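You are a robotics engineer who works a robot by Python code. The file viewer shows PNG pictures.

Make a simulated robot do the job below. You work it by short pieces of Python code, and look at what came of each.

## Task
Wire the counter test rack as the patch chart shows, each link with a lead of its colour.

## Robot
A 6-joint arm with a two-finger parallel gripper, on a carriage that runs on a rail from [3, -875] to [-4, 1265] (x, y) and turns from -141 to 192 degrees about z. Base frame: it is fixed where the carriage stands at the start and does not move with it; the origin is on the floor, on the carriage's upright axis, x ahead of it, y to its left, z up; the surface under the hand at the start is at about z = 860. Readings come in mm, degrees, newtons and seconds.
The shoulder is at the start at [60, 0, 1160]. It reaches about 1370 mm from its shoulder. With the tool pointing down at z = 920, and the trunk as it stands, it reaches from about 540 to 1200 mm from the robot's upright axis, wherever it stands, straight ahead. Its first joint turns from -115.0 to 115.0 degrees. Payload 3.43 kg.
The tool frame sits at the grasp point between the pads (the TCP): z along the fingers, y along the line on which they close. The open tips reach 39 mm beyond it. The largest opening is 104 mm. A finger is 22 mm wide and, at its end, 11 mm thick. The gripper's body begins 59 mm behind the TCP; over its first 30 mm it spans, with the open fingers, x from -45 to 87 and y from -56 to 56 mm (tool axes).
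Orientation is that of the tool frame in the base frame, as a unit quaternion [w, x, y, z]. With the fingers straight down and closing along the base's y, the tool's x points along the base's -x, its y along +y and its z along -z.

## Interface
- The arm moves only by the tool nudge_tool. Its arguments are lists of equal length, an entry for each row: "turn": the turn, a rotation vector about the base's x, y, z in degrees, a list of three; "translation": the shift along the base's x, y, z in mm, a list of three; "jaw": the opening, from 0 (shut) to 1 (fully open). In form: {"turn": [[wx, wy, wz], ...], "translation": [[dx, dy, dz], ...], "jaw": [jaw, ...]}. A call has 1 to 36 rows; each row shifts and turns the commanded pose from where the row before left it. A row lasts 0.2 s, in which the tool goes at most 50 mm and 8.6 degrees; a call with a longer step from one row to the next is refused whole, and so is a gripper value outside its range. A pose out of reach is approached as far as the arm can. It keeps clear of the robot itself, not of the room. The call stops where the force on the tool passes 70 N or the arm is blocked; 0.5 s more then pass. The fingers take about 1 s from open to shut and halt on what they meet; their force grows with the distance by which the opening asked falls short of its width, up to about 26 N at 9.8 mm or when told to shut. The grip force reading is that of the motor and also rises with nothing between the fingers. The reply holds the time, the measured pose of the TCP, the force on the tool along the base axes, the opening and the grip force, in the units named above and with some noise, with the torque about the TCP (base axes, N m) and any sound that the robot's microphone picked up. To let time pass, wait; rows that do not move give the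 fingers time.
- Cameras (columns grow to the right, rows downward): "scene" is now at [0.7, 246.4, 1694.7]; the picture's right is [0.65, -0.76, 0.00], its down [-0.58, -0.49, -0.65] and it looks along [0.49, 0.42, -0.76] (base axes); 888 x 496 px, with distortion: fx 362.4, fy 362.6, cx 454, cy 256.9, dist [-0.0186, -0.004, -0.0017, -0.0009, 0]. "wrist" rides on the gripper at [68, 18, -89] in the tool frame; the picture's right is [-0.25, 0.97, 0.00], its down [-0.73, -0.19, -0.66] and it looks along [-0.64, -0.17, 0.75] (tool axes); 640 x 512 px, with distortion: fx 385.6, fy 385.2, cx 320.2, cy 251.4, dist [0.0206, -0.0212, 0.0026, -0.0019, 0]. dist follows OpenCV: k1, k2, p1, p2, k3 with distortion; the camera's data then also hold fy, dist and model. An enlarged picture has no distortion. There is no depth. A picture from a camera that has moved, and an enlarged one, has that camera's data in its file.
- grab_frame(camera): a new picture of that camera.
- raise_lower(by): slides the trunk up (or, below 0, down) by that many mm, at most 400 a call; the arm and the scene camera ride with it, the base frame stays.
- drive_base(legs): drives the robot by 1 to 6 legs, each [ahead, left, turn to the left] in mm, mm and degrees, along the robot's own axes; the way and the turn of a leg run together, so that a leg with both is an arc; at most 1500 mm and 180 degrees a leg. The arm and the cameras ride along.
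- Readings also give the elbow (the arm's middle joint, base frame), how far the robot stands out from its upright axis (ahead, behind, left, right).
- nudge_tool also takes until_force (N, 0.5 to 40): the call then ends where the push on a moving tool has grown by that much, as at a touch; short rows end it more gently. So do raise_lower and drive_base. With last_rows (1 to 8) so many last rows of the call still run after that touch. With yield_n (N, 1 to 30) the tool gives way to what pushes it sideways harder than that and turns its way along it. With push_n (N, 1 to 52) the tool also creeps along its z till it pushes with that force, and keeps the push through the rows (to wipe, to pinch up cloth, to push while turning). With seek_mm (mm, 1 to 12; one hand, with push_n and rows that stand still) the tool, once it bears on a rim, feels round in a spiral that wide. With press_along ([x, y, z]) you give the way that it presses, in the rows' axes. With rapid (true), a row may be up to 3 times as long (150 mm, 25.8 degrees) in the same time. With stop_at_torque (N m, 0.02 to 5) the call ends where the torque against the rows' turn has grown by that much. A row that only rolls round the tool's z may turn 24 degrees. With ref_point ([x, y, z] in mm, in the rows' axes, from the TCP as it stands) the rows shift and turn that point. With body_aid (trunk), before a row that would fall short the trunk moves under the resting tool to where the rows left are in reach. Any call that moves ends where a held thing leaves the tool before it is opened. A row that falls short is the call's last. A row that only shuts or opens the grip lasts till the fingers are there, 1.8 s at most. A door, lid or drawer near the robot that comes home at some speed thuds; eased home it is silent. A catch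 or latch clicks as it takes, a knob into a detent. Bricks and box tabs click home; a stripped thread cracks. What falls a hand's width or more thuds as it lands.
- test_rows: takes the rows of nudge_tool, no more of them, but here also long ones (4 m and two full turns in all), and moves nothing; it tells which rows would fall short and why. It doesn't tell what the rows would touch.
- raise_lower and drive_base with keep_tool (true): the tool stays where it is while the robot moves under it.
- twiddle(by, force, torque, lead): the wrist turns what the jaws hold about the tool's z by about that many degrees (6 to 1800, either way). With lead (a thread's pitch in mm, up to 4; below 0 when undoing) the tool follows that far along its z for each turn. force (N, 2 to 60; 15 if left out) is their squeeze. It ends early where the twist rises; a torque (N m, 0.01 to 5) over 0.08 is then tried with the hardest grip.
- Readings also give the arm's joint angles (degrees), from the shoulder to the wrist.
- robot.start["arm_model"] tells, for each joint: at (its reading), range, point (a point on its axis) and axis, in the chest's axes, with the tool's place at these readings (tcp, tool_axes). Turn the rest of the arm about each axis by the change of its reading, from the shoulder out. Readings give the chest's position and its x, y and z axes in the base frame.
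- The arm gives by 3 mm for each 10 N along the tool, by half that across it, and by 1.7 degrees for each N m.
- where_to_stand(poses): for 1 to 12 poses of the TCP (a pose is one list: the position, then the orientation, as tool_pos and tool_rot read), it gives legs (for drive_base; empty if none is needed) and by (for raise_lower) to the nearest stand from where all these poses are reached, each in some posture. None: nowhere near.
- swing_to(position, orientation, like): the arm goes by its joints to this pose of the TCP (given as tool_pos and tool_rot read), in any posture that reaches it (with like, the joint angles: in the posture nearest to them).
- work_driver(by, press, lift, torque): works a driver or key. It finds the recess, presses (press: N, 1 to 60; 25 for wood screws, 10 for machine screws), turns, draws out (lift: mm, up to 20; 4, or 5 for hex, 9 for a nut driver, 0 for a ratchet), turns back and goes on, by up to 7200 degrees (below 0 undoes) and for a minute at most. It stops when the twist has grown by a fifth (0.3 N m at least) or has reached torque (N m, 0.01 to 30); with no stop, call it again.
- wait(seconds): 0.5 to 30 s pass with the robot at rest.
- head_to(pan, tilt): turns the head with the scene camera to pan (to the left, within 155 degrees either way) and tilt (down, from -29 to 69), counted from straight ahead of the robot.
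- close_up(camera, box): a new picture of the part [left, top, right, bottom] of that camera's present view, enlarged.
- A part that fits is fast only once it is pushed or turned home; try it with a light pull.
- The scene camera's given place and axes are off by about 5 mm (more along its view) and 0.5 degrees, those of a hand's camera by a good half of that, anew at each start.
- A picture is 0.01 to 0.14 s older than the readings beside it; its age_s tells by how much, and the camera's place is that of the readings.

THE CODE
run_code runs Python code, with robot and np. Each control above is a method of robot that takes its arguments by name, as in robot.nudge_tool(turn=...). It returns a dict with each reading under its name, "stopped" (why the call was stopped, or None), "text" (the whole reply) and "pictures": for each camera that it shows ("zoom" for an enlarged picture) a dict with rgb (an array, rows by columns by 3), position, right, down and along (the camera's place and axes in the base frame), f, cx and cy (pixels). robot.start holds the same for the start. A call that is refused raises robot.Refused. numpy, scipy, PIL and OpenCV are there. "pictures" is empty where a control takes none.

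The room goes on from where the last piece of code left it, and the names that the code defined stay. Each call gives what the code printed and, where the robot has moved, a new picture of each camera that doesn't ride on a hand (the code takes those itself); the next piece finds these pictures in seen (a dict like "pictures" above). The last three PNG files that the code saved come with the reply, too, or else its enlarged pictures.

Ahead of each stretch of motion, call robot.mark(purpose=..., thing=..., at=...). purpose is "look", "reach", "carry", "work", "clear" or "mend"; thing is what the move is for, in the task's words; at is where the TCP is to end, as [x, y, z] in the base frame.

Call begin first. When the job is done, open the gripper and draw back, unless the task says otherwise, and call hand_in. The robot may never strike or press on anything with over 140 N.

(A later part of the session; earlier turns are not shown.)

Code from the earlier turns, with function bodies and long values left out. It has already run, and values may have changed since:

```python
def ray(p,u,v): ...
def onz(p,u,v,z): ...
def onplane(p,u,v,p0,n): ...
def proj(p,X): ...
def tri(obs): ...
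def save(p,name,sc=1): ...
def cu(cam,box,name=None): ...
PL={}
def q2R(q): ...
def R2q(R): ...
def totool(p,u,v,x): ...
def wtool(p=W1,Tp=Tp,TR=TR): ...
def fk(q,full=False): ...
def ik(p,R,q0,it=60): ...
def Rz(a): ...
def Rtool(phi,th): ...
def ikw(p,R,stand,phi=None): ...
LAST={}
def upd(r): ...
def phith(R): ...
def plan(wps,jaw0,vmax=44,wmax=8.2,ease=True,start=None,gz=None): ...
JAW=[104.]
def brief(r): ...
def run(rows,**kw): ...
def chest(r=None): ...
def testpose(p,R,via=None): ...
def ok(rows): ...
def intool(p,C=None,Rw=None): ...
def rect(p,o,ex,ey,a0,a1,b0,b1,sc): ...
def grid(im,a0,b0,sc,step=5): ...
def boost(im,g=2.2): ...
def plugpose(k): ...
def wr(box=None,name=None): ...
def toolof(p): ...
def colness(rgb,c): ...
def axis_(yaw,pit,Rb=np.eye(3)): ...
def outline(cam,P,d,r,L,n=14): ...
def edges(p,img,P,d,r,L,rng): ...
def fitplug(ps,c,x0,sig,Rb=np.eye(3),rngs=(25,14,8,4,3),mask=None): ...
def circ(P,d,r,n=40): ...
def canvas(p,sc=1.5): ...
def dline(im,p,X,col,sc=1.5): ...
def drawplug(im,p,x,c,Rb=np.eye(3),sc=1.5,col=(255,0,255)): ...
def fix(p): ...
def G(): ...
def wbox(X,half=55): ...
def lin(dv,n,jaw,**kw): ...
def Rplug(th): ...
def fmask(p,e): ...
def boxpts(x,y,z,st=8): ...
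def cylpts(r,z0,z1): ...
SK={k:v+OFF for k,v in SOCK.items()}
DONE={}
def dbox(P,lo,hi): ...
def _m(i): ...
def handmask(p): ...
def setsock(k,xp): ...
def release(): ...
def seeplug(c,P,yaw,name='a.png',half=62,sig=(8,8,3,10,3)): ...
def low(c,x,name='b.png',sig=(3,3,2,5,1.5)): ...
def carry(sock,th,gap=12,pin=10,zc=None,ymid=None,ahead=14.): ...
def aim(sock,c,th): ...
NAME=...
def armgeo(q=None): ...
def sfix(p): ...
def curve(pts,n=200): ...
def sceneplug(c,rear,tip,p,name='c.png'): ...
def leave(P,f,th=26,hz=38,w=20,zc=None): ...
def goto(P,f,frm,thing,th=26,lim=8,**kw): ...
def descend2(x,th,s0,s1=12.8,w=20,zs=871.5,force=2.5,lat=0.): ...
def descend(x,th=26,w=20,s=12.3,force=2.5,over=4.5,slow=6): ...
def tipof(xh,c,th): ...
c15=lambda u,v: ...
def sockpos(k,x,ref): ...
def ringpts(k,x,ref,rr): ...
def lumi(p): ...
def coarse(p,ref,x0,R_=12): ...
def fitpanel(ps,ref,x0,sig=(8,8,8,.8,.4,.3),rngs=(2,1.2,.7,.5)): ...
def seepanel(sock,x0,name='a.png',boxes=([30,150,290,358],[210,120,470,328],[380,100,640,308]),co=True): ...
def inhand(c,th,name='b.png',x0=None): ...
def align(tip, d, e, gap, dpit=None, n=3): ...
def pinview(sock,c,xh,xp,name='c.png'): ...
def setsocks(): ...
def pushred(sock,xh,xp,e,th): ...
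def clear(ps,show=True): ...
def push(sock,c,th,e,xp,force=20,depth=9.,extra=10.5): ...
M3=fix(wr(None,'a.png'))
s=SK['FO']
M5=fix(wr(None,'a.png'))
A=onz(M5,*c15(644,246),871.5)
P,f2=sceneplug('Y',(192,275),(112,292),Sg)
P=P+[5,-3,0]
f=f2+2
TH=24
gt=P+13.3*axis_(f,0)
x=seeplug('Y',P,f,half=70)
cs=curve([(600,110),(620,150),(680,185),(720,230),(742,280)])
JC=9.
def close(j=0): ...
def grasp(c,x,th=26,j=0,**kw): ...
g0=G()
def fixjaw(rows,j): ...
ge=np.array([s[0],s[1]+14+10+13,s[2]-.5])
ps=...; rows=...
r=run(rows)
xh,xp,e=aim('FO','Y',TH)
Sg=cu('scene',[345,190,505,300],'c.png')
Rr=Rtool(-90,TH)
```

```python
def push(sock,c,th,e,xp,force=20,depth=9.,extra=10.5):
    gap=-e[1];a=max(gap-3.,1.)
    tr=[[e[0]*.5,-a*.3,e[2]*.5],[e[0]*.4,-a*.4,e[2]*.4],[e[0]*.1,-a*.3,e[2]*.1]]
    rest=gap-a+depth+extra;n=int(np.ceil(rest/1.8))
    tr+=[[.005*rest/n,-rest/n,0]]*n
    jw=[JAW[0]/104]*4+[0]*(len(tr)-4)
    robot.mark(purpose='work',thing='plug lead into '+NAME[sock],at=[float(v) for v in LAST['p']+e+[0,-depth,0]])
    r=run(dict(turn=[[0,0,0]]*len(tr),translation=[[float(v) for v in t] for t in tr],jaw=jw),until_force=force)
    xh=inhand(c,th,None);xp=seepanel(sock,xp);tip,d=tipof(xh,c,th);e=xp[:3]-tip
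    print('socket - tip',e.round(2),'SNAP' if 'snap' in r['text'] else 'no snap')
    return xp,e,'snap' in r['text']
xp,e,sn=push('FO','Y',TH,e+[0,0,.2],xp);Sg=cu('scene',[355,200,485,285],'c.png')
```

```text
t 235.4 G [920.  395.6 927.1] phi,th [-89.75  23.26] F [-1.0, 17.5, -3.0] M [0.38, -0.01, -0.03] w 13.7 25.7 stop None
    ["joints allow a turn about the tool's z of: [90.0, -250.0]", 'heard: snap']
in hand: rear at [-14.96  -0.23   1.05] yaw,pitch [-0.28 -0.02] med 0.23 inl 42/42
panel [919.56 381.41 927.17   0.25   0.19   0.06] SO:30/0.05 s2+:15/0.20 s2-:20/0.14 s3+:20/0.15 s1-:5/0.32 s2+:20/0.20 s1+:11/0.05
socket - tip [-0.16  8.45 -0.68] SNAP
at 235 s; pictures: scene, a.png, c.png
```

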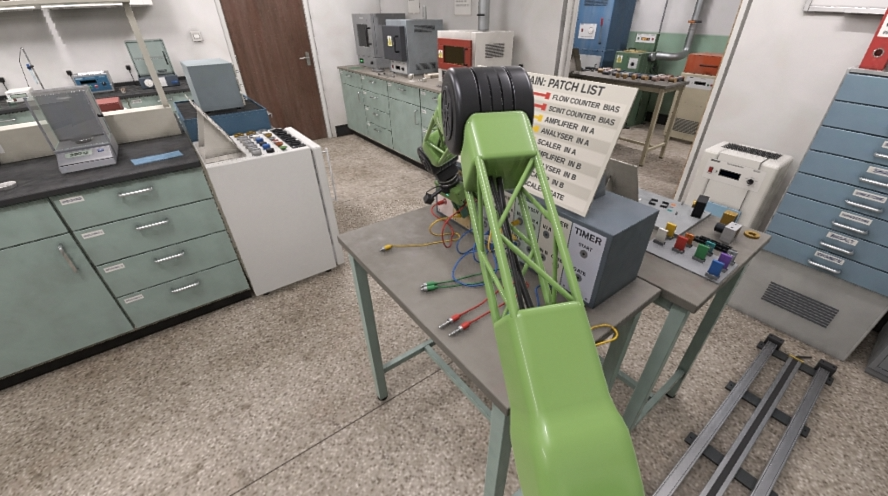

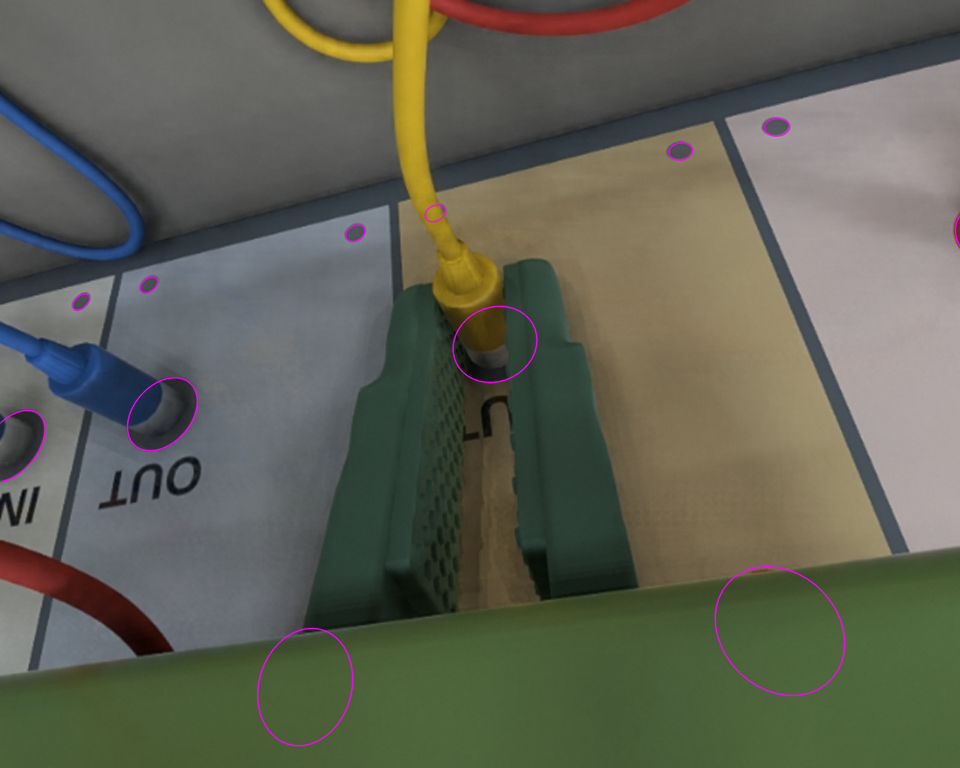

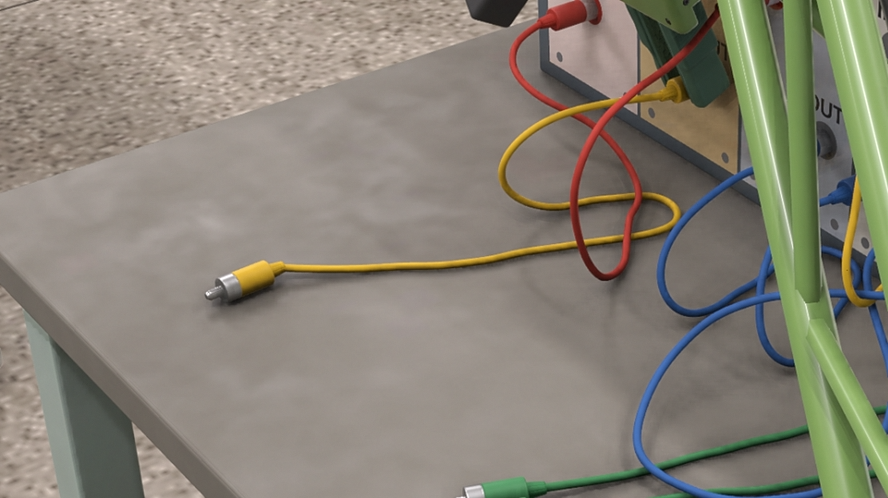

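```python
DONE['FO']='Y'
def release():
    F=LAST['r']['wrist_force'][1]
    if F>8: return run(dict(turn=[[0,0,0]]*3,translation=[[0,F*.2,0],[0,F*.13,0],[0,0,0]],jaw=[0,0,26/104]))
    return run(dict(turn=[[0,0,0]],translation=[[0,0,0]],jaw=[26/104]))
def goto(P,f,frm,thing,th=26,lim=8,**kw):
    rows,ps=leave(P,f,th,**kw)
    assert clear(ps[2:])>lim;ok(rows)
    robot.mark(purpose='clear',thing='lead in '+NAME[frm],at=[float(v) for v in ps[2][0]])
    release();rows,ps=leave(P,f,th,**kw)
    robot.mark(purpose='reach',thing=thing,at=[float(v) for v in ps[-1][0]-[0,0,kw.get('hz',38)]])
    r=run(rows);assert not r['stopped'];return r
P,f=sceneplug('Y',(270,273),(206,296),Sg);P=P+[4,-3,0];f+=1.5
TH=20
r=goto(P,f,'FO','far yellow lead, second plug',th=TH,zc=1000)
x=seeplug('Y',P,f,half=70);wr(None,'b.png')
```

```text
scene plug [972.6 641.6 870. ] 89.5 37.1
clear [(25.5, 'fing-plug SB', 0), (45.5, 'fing-rack', 0), (47.7, 'box-rack', 0), (53.5, 'body-rack', 0)] of 23 q [  -7.   50.    0.   70.   20.   68. -119.]
t 236.3 G [920.7 394.6 928.3] phi,th [-89.67  23.75] F [1.4, 2.4, 0.9] M [0.06, 0.0, -0.04] w 25.5 0.1 stop None
    ["joints allow a turn about the tool's z of: [90.0, -250.0]"]
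t 241.8 G [976.  654.  905.2] phi,th [90.96 20.36] F [-1.6, 0.7, 0.2] M [-0.05, 0.0, -0.01] w 20.4 0.0 stop None
    ["joints allow a turn about the tool's z of: [290.0, -50.0]"]
plug [977.21 639.62 869.82  91.52  -0.95] med 0.24 inl 70/70
at 242 s; pictures: scene, a.png, b.png
```

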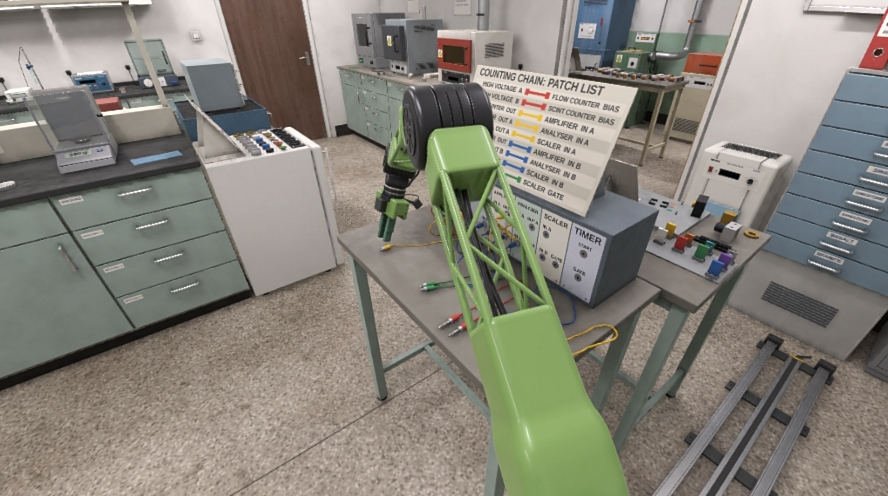

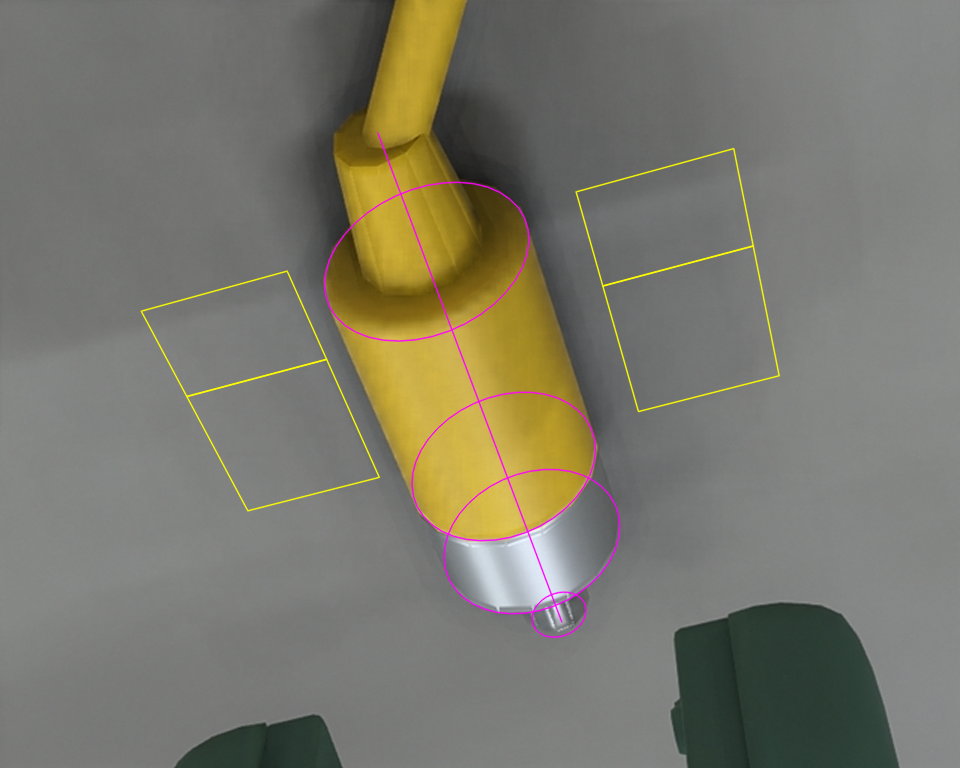

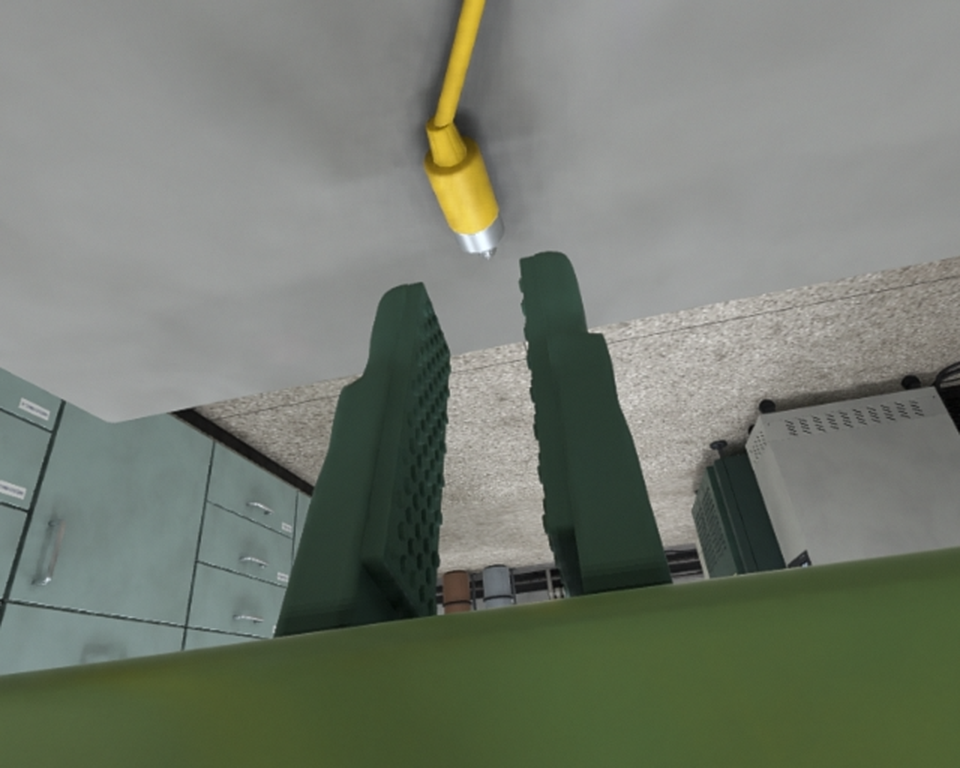

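```python
xh0=grasp('Y',x,TH,j=JC,s=12.5,over=5.5)
g0=G();s=SK['AIA']
rows,ps=plan([([g0[0]-3,g0[1]-2,892],86,TH,JC),([930,635,905],30,TH,JC),([870,615,915],-30,TH,JC)],JC,wmax=7.5,vmax=35)
assert clear(ps)>8;ok(fixjaw(rows,JC))
robot.mark(purpose='carry',thing='yellow lead to AMPLIFIER IN A',at=[float(s[0]),float(s[1]+46),float(s[2]+17)])
r=run(rows);assert not r['stopped']
xh=inhand('Y',TH);Sg=cu('scene',[375,190,505,290],'c.png')
```

```text
clear [(69.6, 'cam-table', 6), (70.3, 'body-table', 6), (95.5, 'box-table', 6), (103.1, 'cam-plug FO', 6)] of 7 q [  -7.   51.    0.   72.   21.   66. -120.]
t 245.0 G [976.9 650.2 868.4] phi,th [91.6  19.87] F [-0.1, 0.1, 0.3] M [0.0, 0.02, 0.0] w 20.4 0.1 stop stopped in row 14: the force on the tool changed by as much as was asked; the commanded pose now lies on the row's line, as far along as the tool got
    ["joints allow a turn about the tool's z of: [290.0, -50.0]", "stopped in row 14: the force on the tool changed by as much as was asked; the commanded pose now lies on the row's line, as far along as the tool got"]
plug [976.98 638.72 869.13  91.71  -0.9 ] rel [-11.5    0.2    0.73] med 0.24 inl 68/68
t 246.1 G [978.1 649.8 868. ] phi,th [91.67 19.97] F [-0.6, 0.8, 3.9] M [0.01, 0.0, -0.01] w 13.6 11.9 stop None
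    ["joints allow a turn about the tool's z of: [290.0, -50.0]"]
in hand: rear at [-11.06  -0.21   1.39] yaw,pitch [-0.29  0.03] med 0.25 inl 41/41
clear [(83.3, 'cam-table', 0), (83.8, 'body-table', 0), (102.3, 'cam-plug FO', 1), (104.8, 'cam-plug SB', 3)] of 18 q [ -8.  35.   0. 102. -11.  24.  22.]
t 250.2 G [870.2 613.8 912.2] phi,th [-30.16  19.84] F [0.1, -0.9, 0.0] M [0.04, 0.0, 0.0] w 14.1 11.7 stop None
    ["joints allow a turn about the tool's z of: [150.0, -190.0]"]
in hand: rear at [-11.    -0.21   0.74] yaw,pitch [-0.28  0.11] med 0.43 inl 32/34
at 250 s; pictures: scene, a.png, b.png, c.png
```

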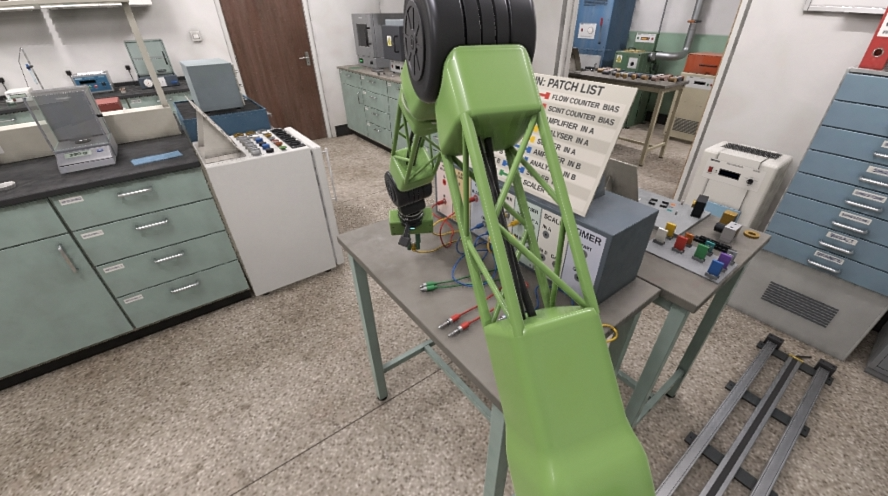

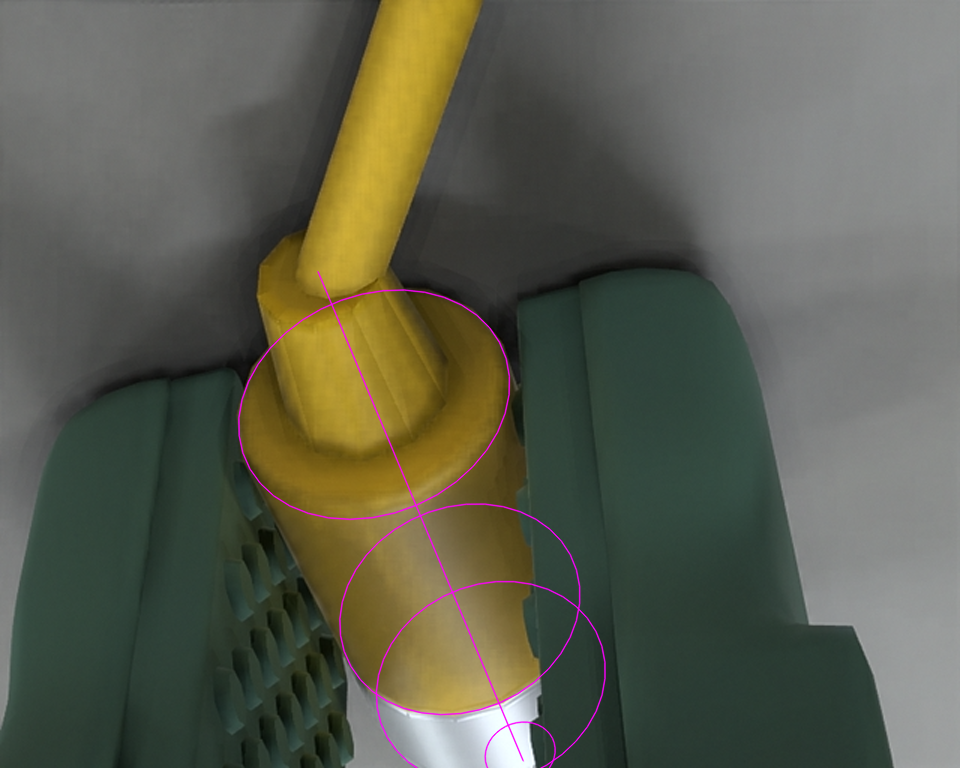

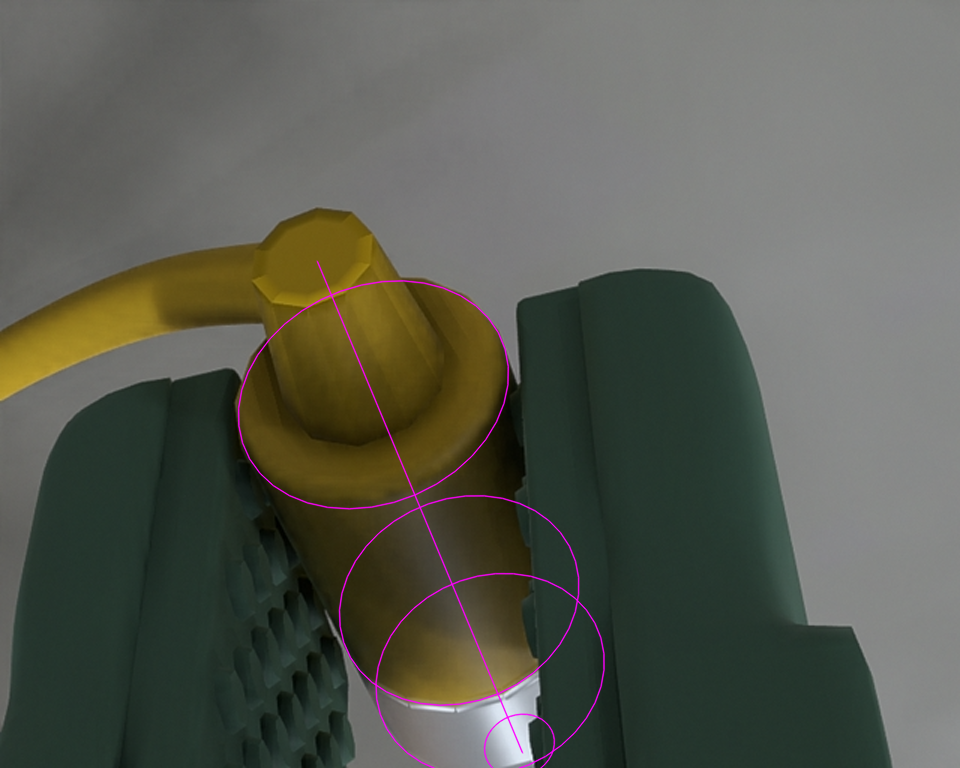

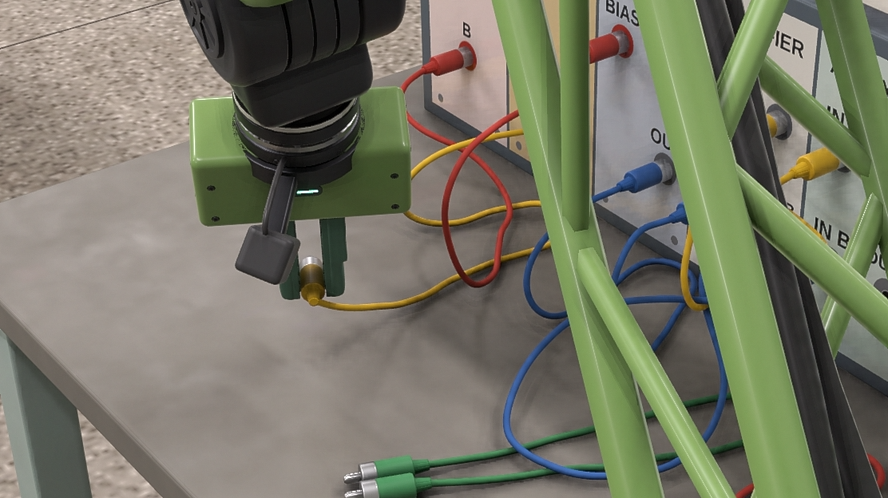

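```python
ge=np.array([s[0],s[1]+14+10+16.5,s[2]-.5])
rows,ps=plan([([835,580,975],-36,TH,JC),([795,515,1010],-68,TH,JC),([ge[0]+2,ge[1]+35,s[2]+6],-87,TH,JC),(ge,-89.6,TH,JC)],JC,wmax=7,vmax=32)
assert clear(ps)>8;ok(fixjaw(rows,JC))
r=run(rows);assert not r['stopped']
xh,xp,e=aim('AIA','Y',TH);Sg=cu('scene',[410,190,530,290],'c.png')
```

```text
clear [(12.4, 'fing-plug AOA', 12), (29.1, 'box-rack', 12), (29.3, 'fing-rack', 12), (38.3, 'box-chart', 12)] of 13 q [  2.  34.   0.  92. -25.  47.  78.]
t 253.2 G [779.1 421.4 995.6] phi,th [-89.27  19.79] F [-0.4, 0.1, 0.0] M [-0.04, -0.02, 0.02] w 14.1 11.7 stop None
    ["joints allow a turn about the tool's z of: [90.0, -250.0]"]
in hand: rear at [-10.67  -0.31   0.45] yaw,pitch [-0.27 -0.66] med 0.45 inl 39/43
panel [779.95 381.09 994.67   0.41   0.09   0.14] AOB:23/0.21 NIA:30/0.29 NOA:40/0.27 NIB:26/0.08 NOB:27/0.16 CIB:11/0.07 s5+:13/0.16 SO:8/0.04 AIA:11/0.09 AIB:30/0.09 AOB:28/0.20 SB:30/0.06 SO:17/0.07
socket - tip [  1.03 -13.43  -0.85] dir [ 0.008 -1.    -0.015]
at 253 s; pictures: scene, b.png, a.png, c.png
```

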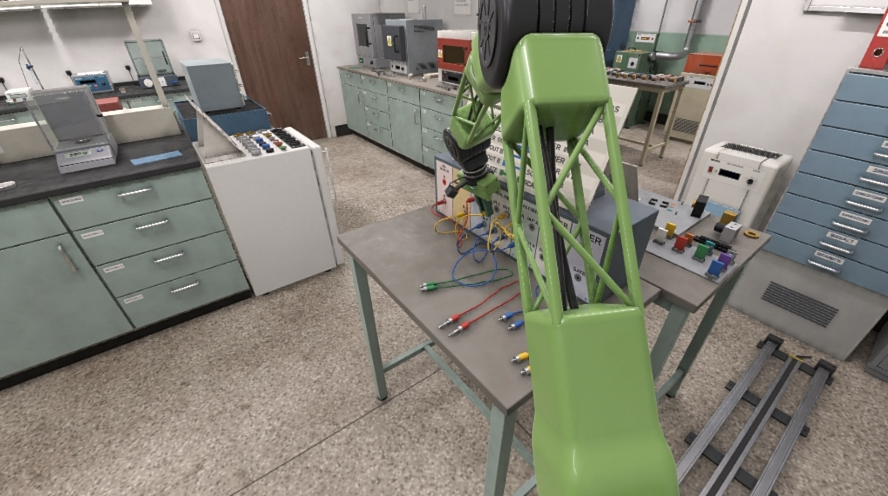

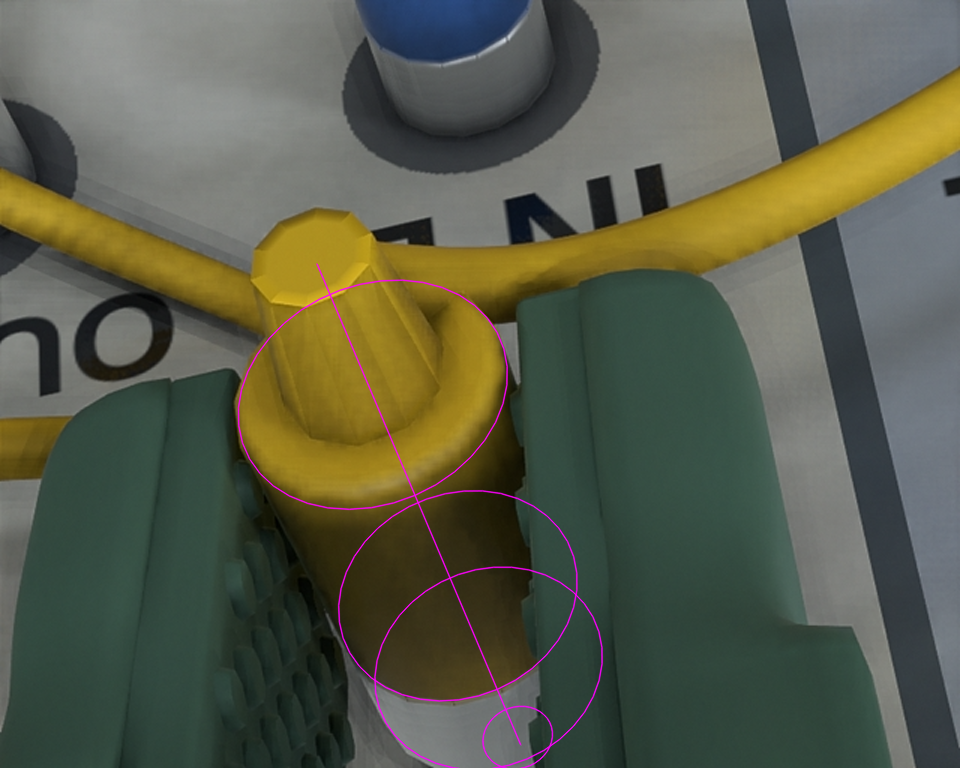

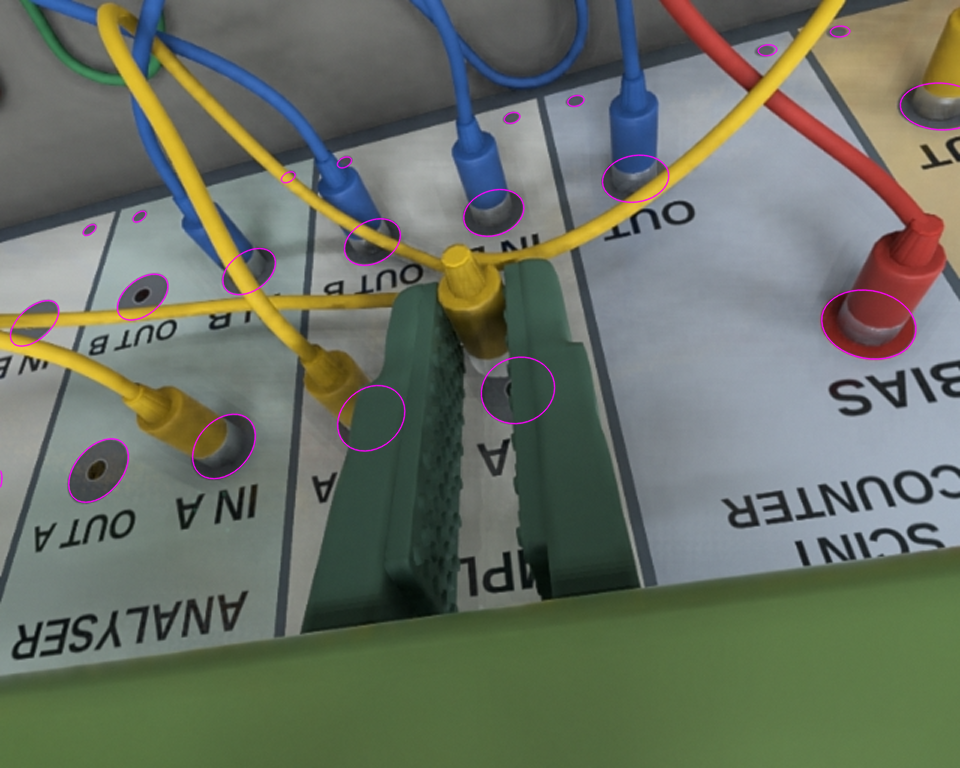

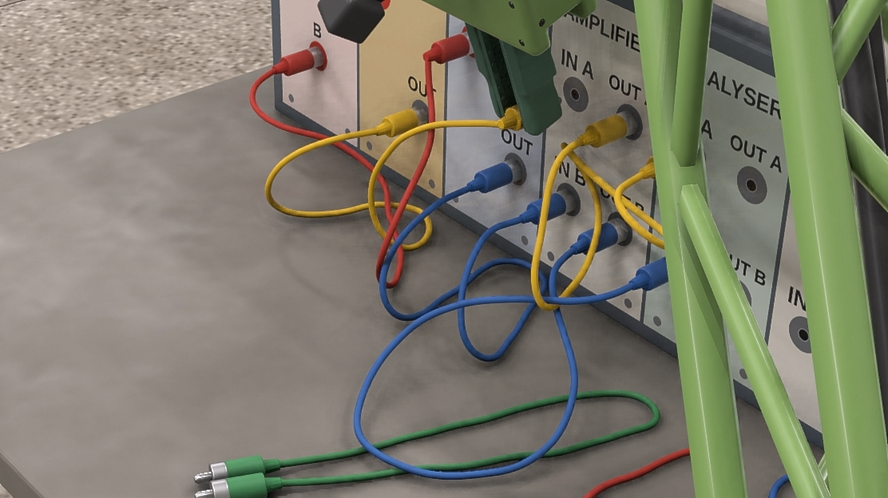

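```python
xp,e,sn=push('AIA','Y',TH,e+[0,0,.1],xp,extra=11.5);Sg=cu('scene',[400,200,580,350],'c.png')
```

```text
t 256.8 G [780.2 399.4 997.5] phi,th [-89.45  19.3 ] F [2.9, 7.2, -4.2] M [0.3, -0.09, 0.07] w 13.6 26.1 stop stopped in row 16: the force on the tool changed by as much as was asked; the commanded pose now lies on the row's line, as far along as the tool got
    ["joints allow a turn about the tool's z of: [90.0, -240.0]", 'heard: snap', "stopped in row 16: the force on the tool changed by as much as was asked; the commanded pose now lies on the row's line, as far along as the tool got"]
in hand: rear at [-10.47  -0.33   0.15] yaw,pitch [-0.28 -0.16] med 0.49 inl 42/42
panel [779.74 381.29 996.99   0.44   0.01   0.25] AOA:19/0.12 NIA:30/0.21 NOA:16/0.24 NIB:8/0.07 NOB:32/0.13 AIA:6/0.04 AOA:11/0.09 AIB:11/0.09 AOB:17/0.11 SB:31/0.05
socket - tip [-0.16  9.02 -0.27] SNAP
at 257 s; pictures: scene, a.png, c.png
```

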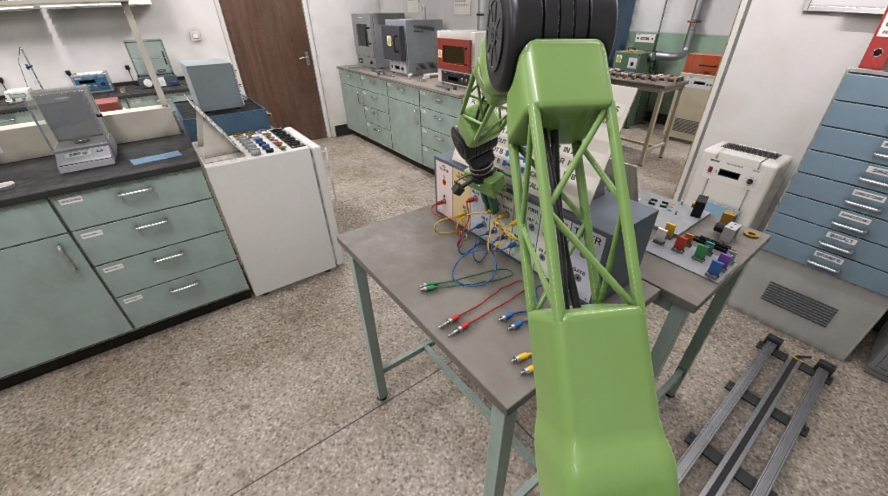

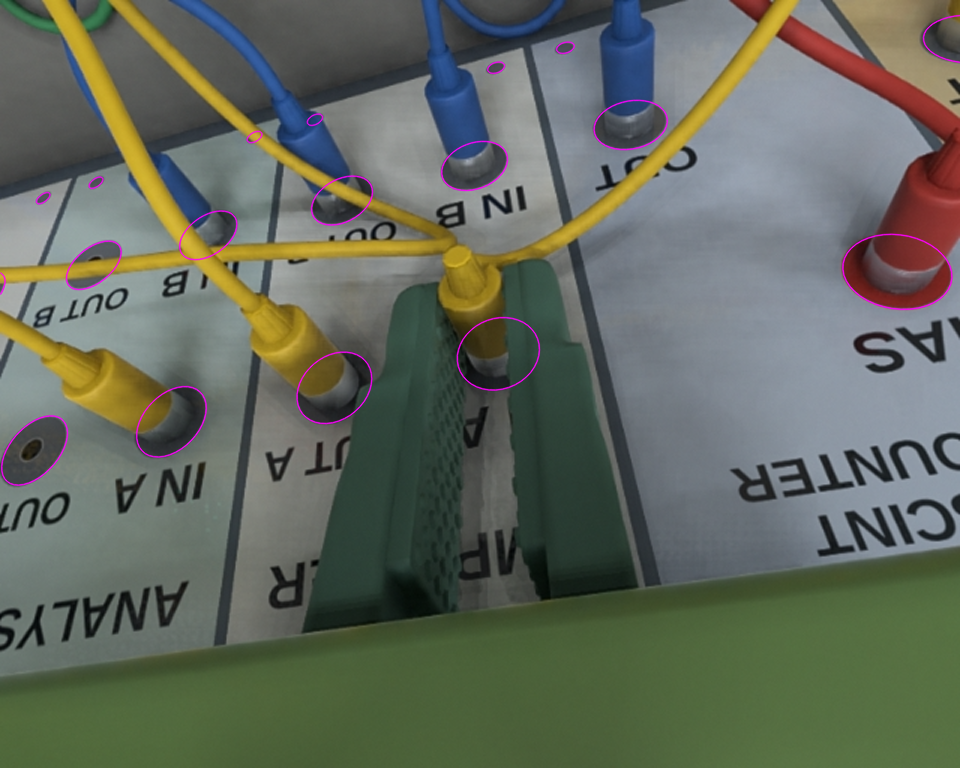

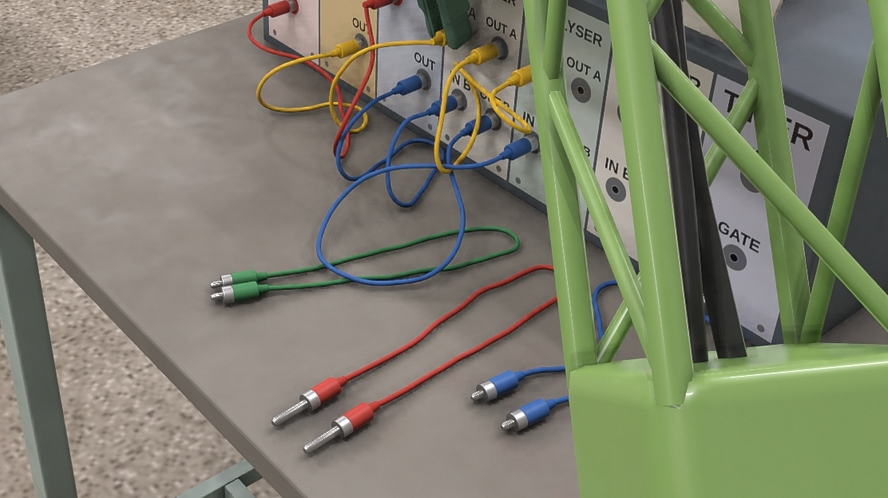

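```python
DONE['AIA']='Y'
P,f=sceneplug('R',(336,384),(272,423),Sg);print(PL['R2a'][1],PL['R2b'][1])
P=np.array([606,663.,870]);f=94.4
r=goto(P,f,'AIA','second red lead, first plug',th=TH,zc=1045)
x=seeplug('R',P,f,half=75);wr(None,'b.png')
```

```text
scene plug [603.7 663.7 870. ] 93.8 58.9
[598.679 663.    866.   ] [565.037 660.647 866.   ]
clear [(46.1, 'fing-rack', 0), (46.2, 'fing-plug AOA', 0), (47.8, 'fing-plug AIA', 0), (66.0, 'fing-chart', 0)] of 23 q [   2.   27.    0.  122.   25.   44. -141.]
t 257.8 G [780.3 399.5 997.6] phi,th [-89.44  19.06] F [0.3, 0.2, 0.1] M [-0.01, 0.01, 0.0] w 26.0 0.0 stop None
    ['mean force: [0.12, 0.45, -0.3]', "joints allow a turn about the tool's z of: [90.0, -240.0]"]
t 263.3 G [604.3 675.8 907.8] phi,th [94.46 21.11] F [-0.4, -0.3, 0.5] M [-0.01, 0.01, -0.01] w 20.2 0.0 stop None
    ["joints allow a turn about the tool's z of: [310.0, -30.0]"]
plug [603.7  663.04 870.15  93.34  -0.63] med 0.23 inl 70/70
at 263 s; pictures: scene, a.png, b.png
```

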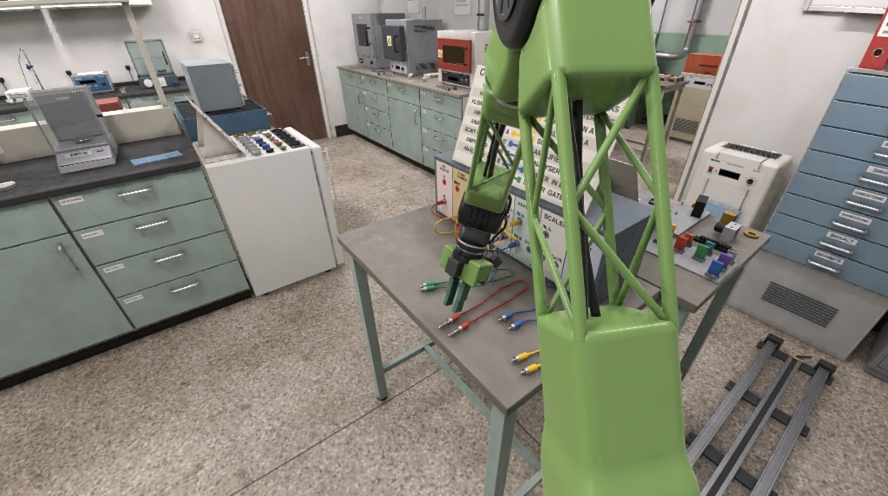

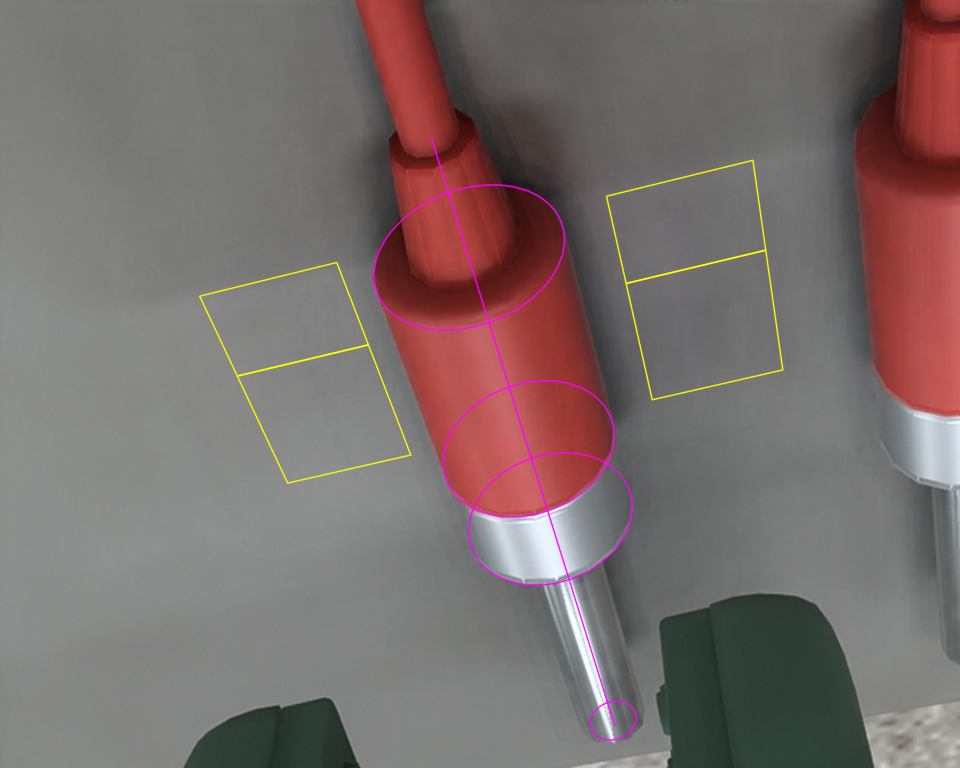

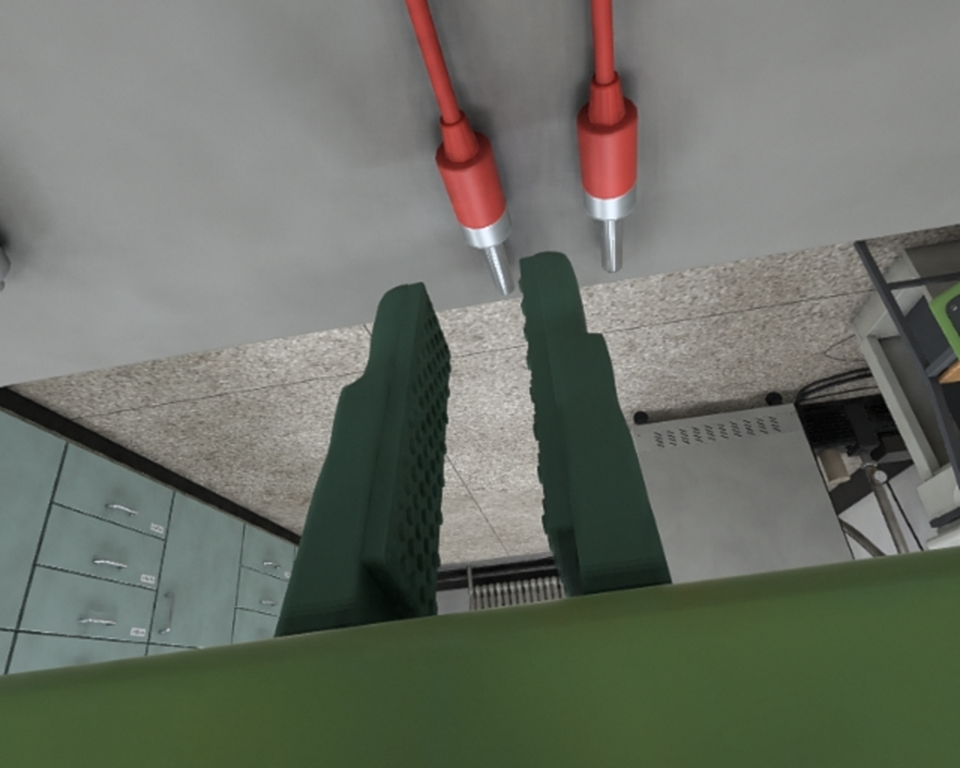

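```python
JC=8.5
xh0=grasp('R',x,TH,j=JC,s=13,over=5.5)
g0=G();s=SK['FB']
rows,ps=plan([([g0[0]+3,g0[1]-8,905],90,TH,JC),([660,620,1020],60,TH,JC),([780,590,1090],20,TH,JC),([880,570,1090],-20,TH,JC)],JC,wmax=7.5,vmax=38)
assert clear(ps)>8;ok(fixjaw(rows,JC))
robot.mark(purpose='carry',thing='red lead to FLOW COUNTER BIAS',at=[float(s[0]),float(s[1]+66),float(s[2]+17)])
r=run(rows);assert not r['stopped']
xh=inhand('R',TH);Sg=cu('scene',[380,170,580,350],'c.png')
```

```text
clear [(69.6, 'cam-table', 7), (70.3, 'body-table', 7), (95.5, 'box-table', 7), (124.6, 'fl-table', 7)] of 8 q [   2.   30.    0.  124.   27.   40. -144.]
t 266.5 G [604.4 675.6 869.6] phi,th [93.15 19.89] F [-0.7, 0.3, 0.0] M [0.06, 0.05, -0.02] w 20.2 0.1 stop stopped in row 14: the force on the tool changed by as much as was asked; the commanded pose now lies on the row's line, as far along as the tool got
    ["joints allow a turn about the tool's z of: [310.0, -30.0]", "stopped in row 14: the force on the tool changed by as much as was asked; the commanded pose now lies on the row's line, as far along as the tool got"]
plug [604.59 662.53 870.54  93.16  -1.42] rel [-13.08   0.55   0.93] med 0.25 inl 65/65
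t 267.4 G [605.1 674.2 869. ] phi,th [93.12 19.88] F [-0.4, 0.6, 2.4] M [0.02, 0.0, 0.01] w 13.9 12.1 stop None
    ["joints allow a turn about the tool's z of: [310.0, -30.0]"]
in hand: rear at [-12.86  -0.22   1.46] yaw,pitch [-0.32 -0.28] med 0.44 inl 43/44
clear [(85.0, 'cam-table', 0), (85.6, 'body-table', 0), (110.8, 'box-table', 0), (124.7, 'cam-rack', 4)] of 18 q [-5. 29.  0. 89.  0. 42. -1.]
t 271.4 G [ 877.3  570.6 1088.3] phi,th [-19.88  20.  ] F [0.1, 0.1, -0.4] M [0.02, 0.03, -0.01] w 13.9 12.0 stop None
    ["joints allow a turn about the tool's z of: [170.0, -170.0]"]
in hand: rear at [-12.93  -0.26   1.43] yaw,pitch [-0.26 -0.55] med 0.49 inl 31/37
at 275 s; pictures: scene, a.png, b.png, c.png
```

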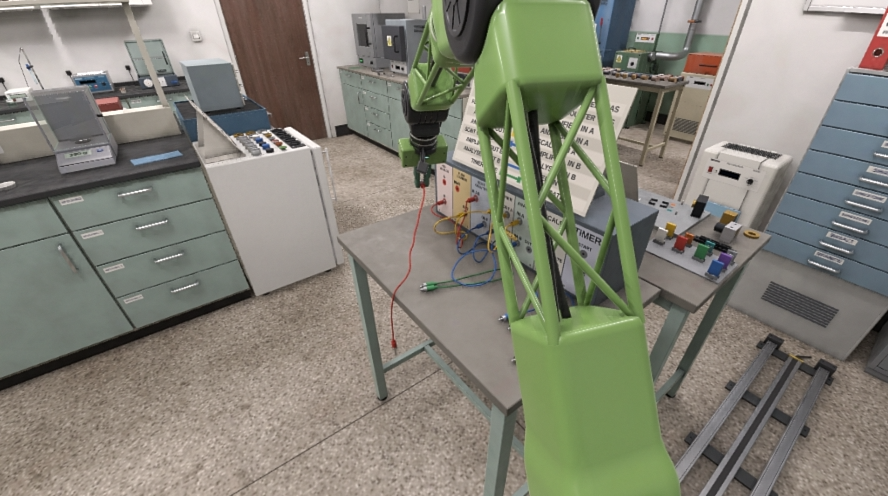

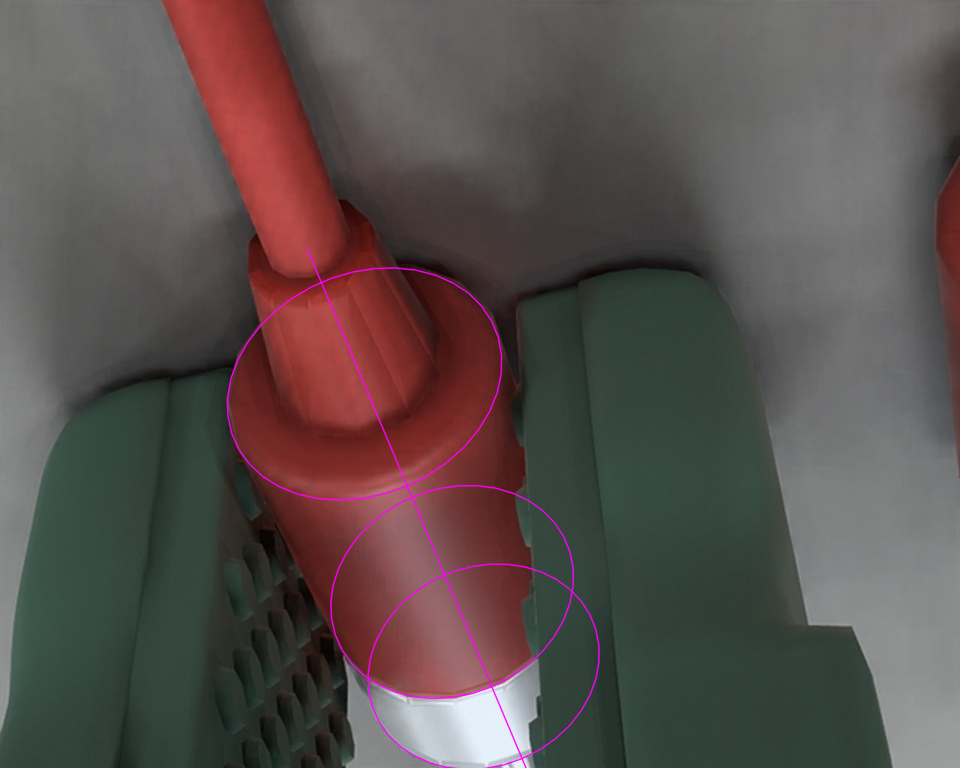

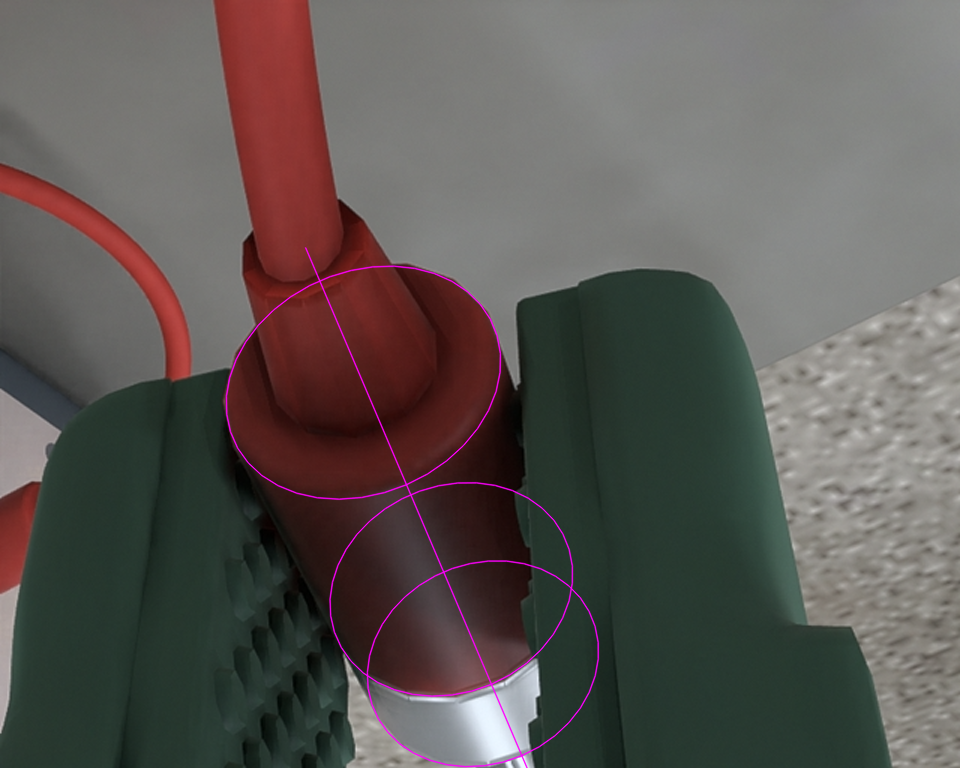

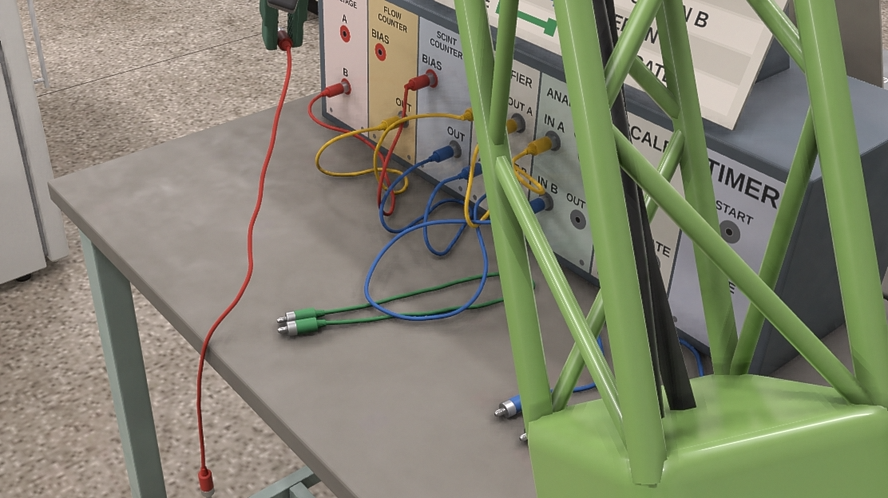

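```python
rows,ps=plan([([895,560,1200],-40,TH,JC),([905,520,1295],-65,TH,JC),([910,462,1325],-80,TH,JC)],JC,wmax=6,vmax=22)
assert clear(ps)>8;ok(fixjaw(rows,JC))
robot.mark(purpose='mend',thing='hanging plug of the red lead back onto the table',at=[float(v) for v in ps[-1][0]])
r=run(rows);assert not r['stopped']
xh=inhand('R',TH);Sg=cu('scene',[340,90,560,320],'c.png')
```

```text
clear [(157.8, 'fing-chart', 14), (159.8, 'fing-plug SB', 0), (163.9, 'fing-rack', 0), (171.8, 'body-rack', 0)] of 15 q [ -3.  39.   0.  41. -17.  90.  56.]
t 278.4 G [ 908.4  462.6 1324.7] phi,th [-80.05  20.1 ] F [-0.6, -0.3, -0.6] M [0.01, -0.03, 0.06] w 13.9 11.4 stop None
    ["joints allow a turn about the tool's z of: [110.0, -220.0]"]
in hand: rear at [-13.37  -0.25   1.86] yaw,pitch [-0.28 -1.25] med 0.46 inl 36/37
at 280 s; pictures: scene, b.png, c.png
```

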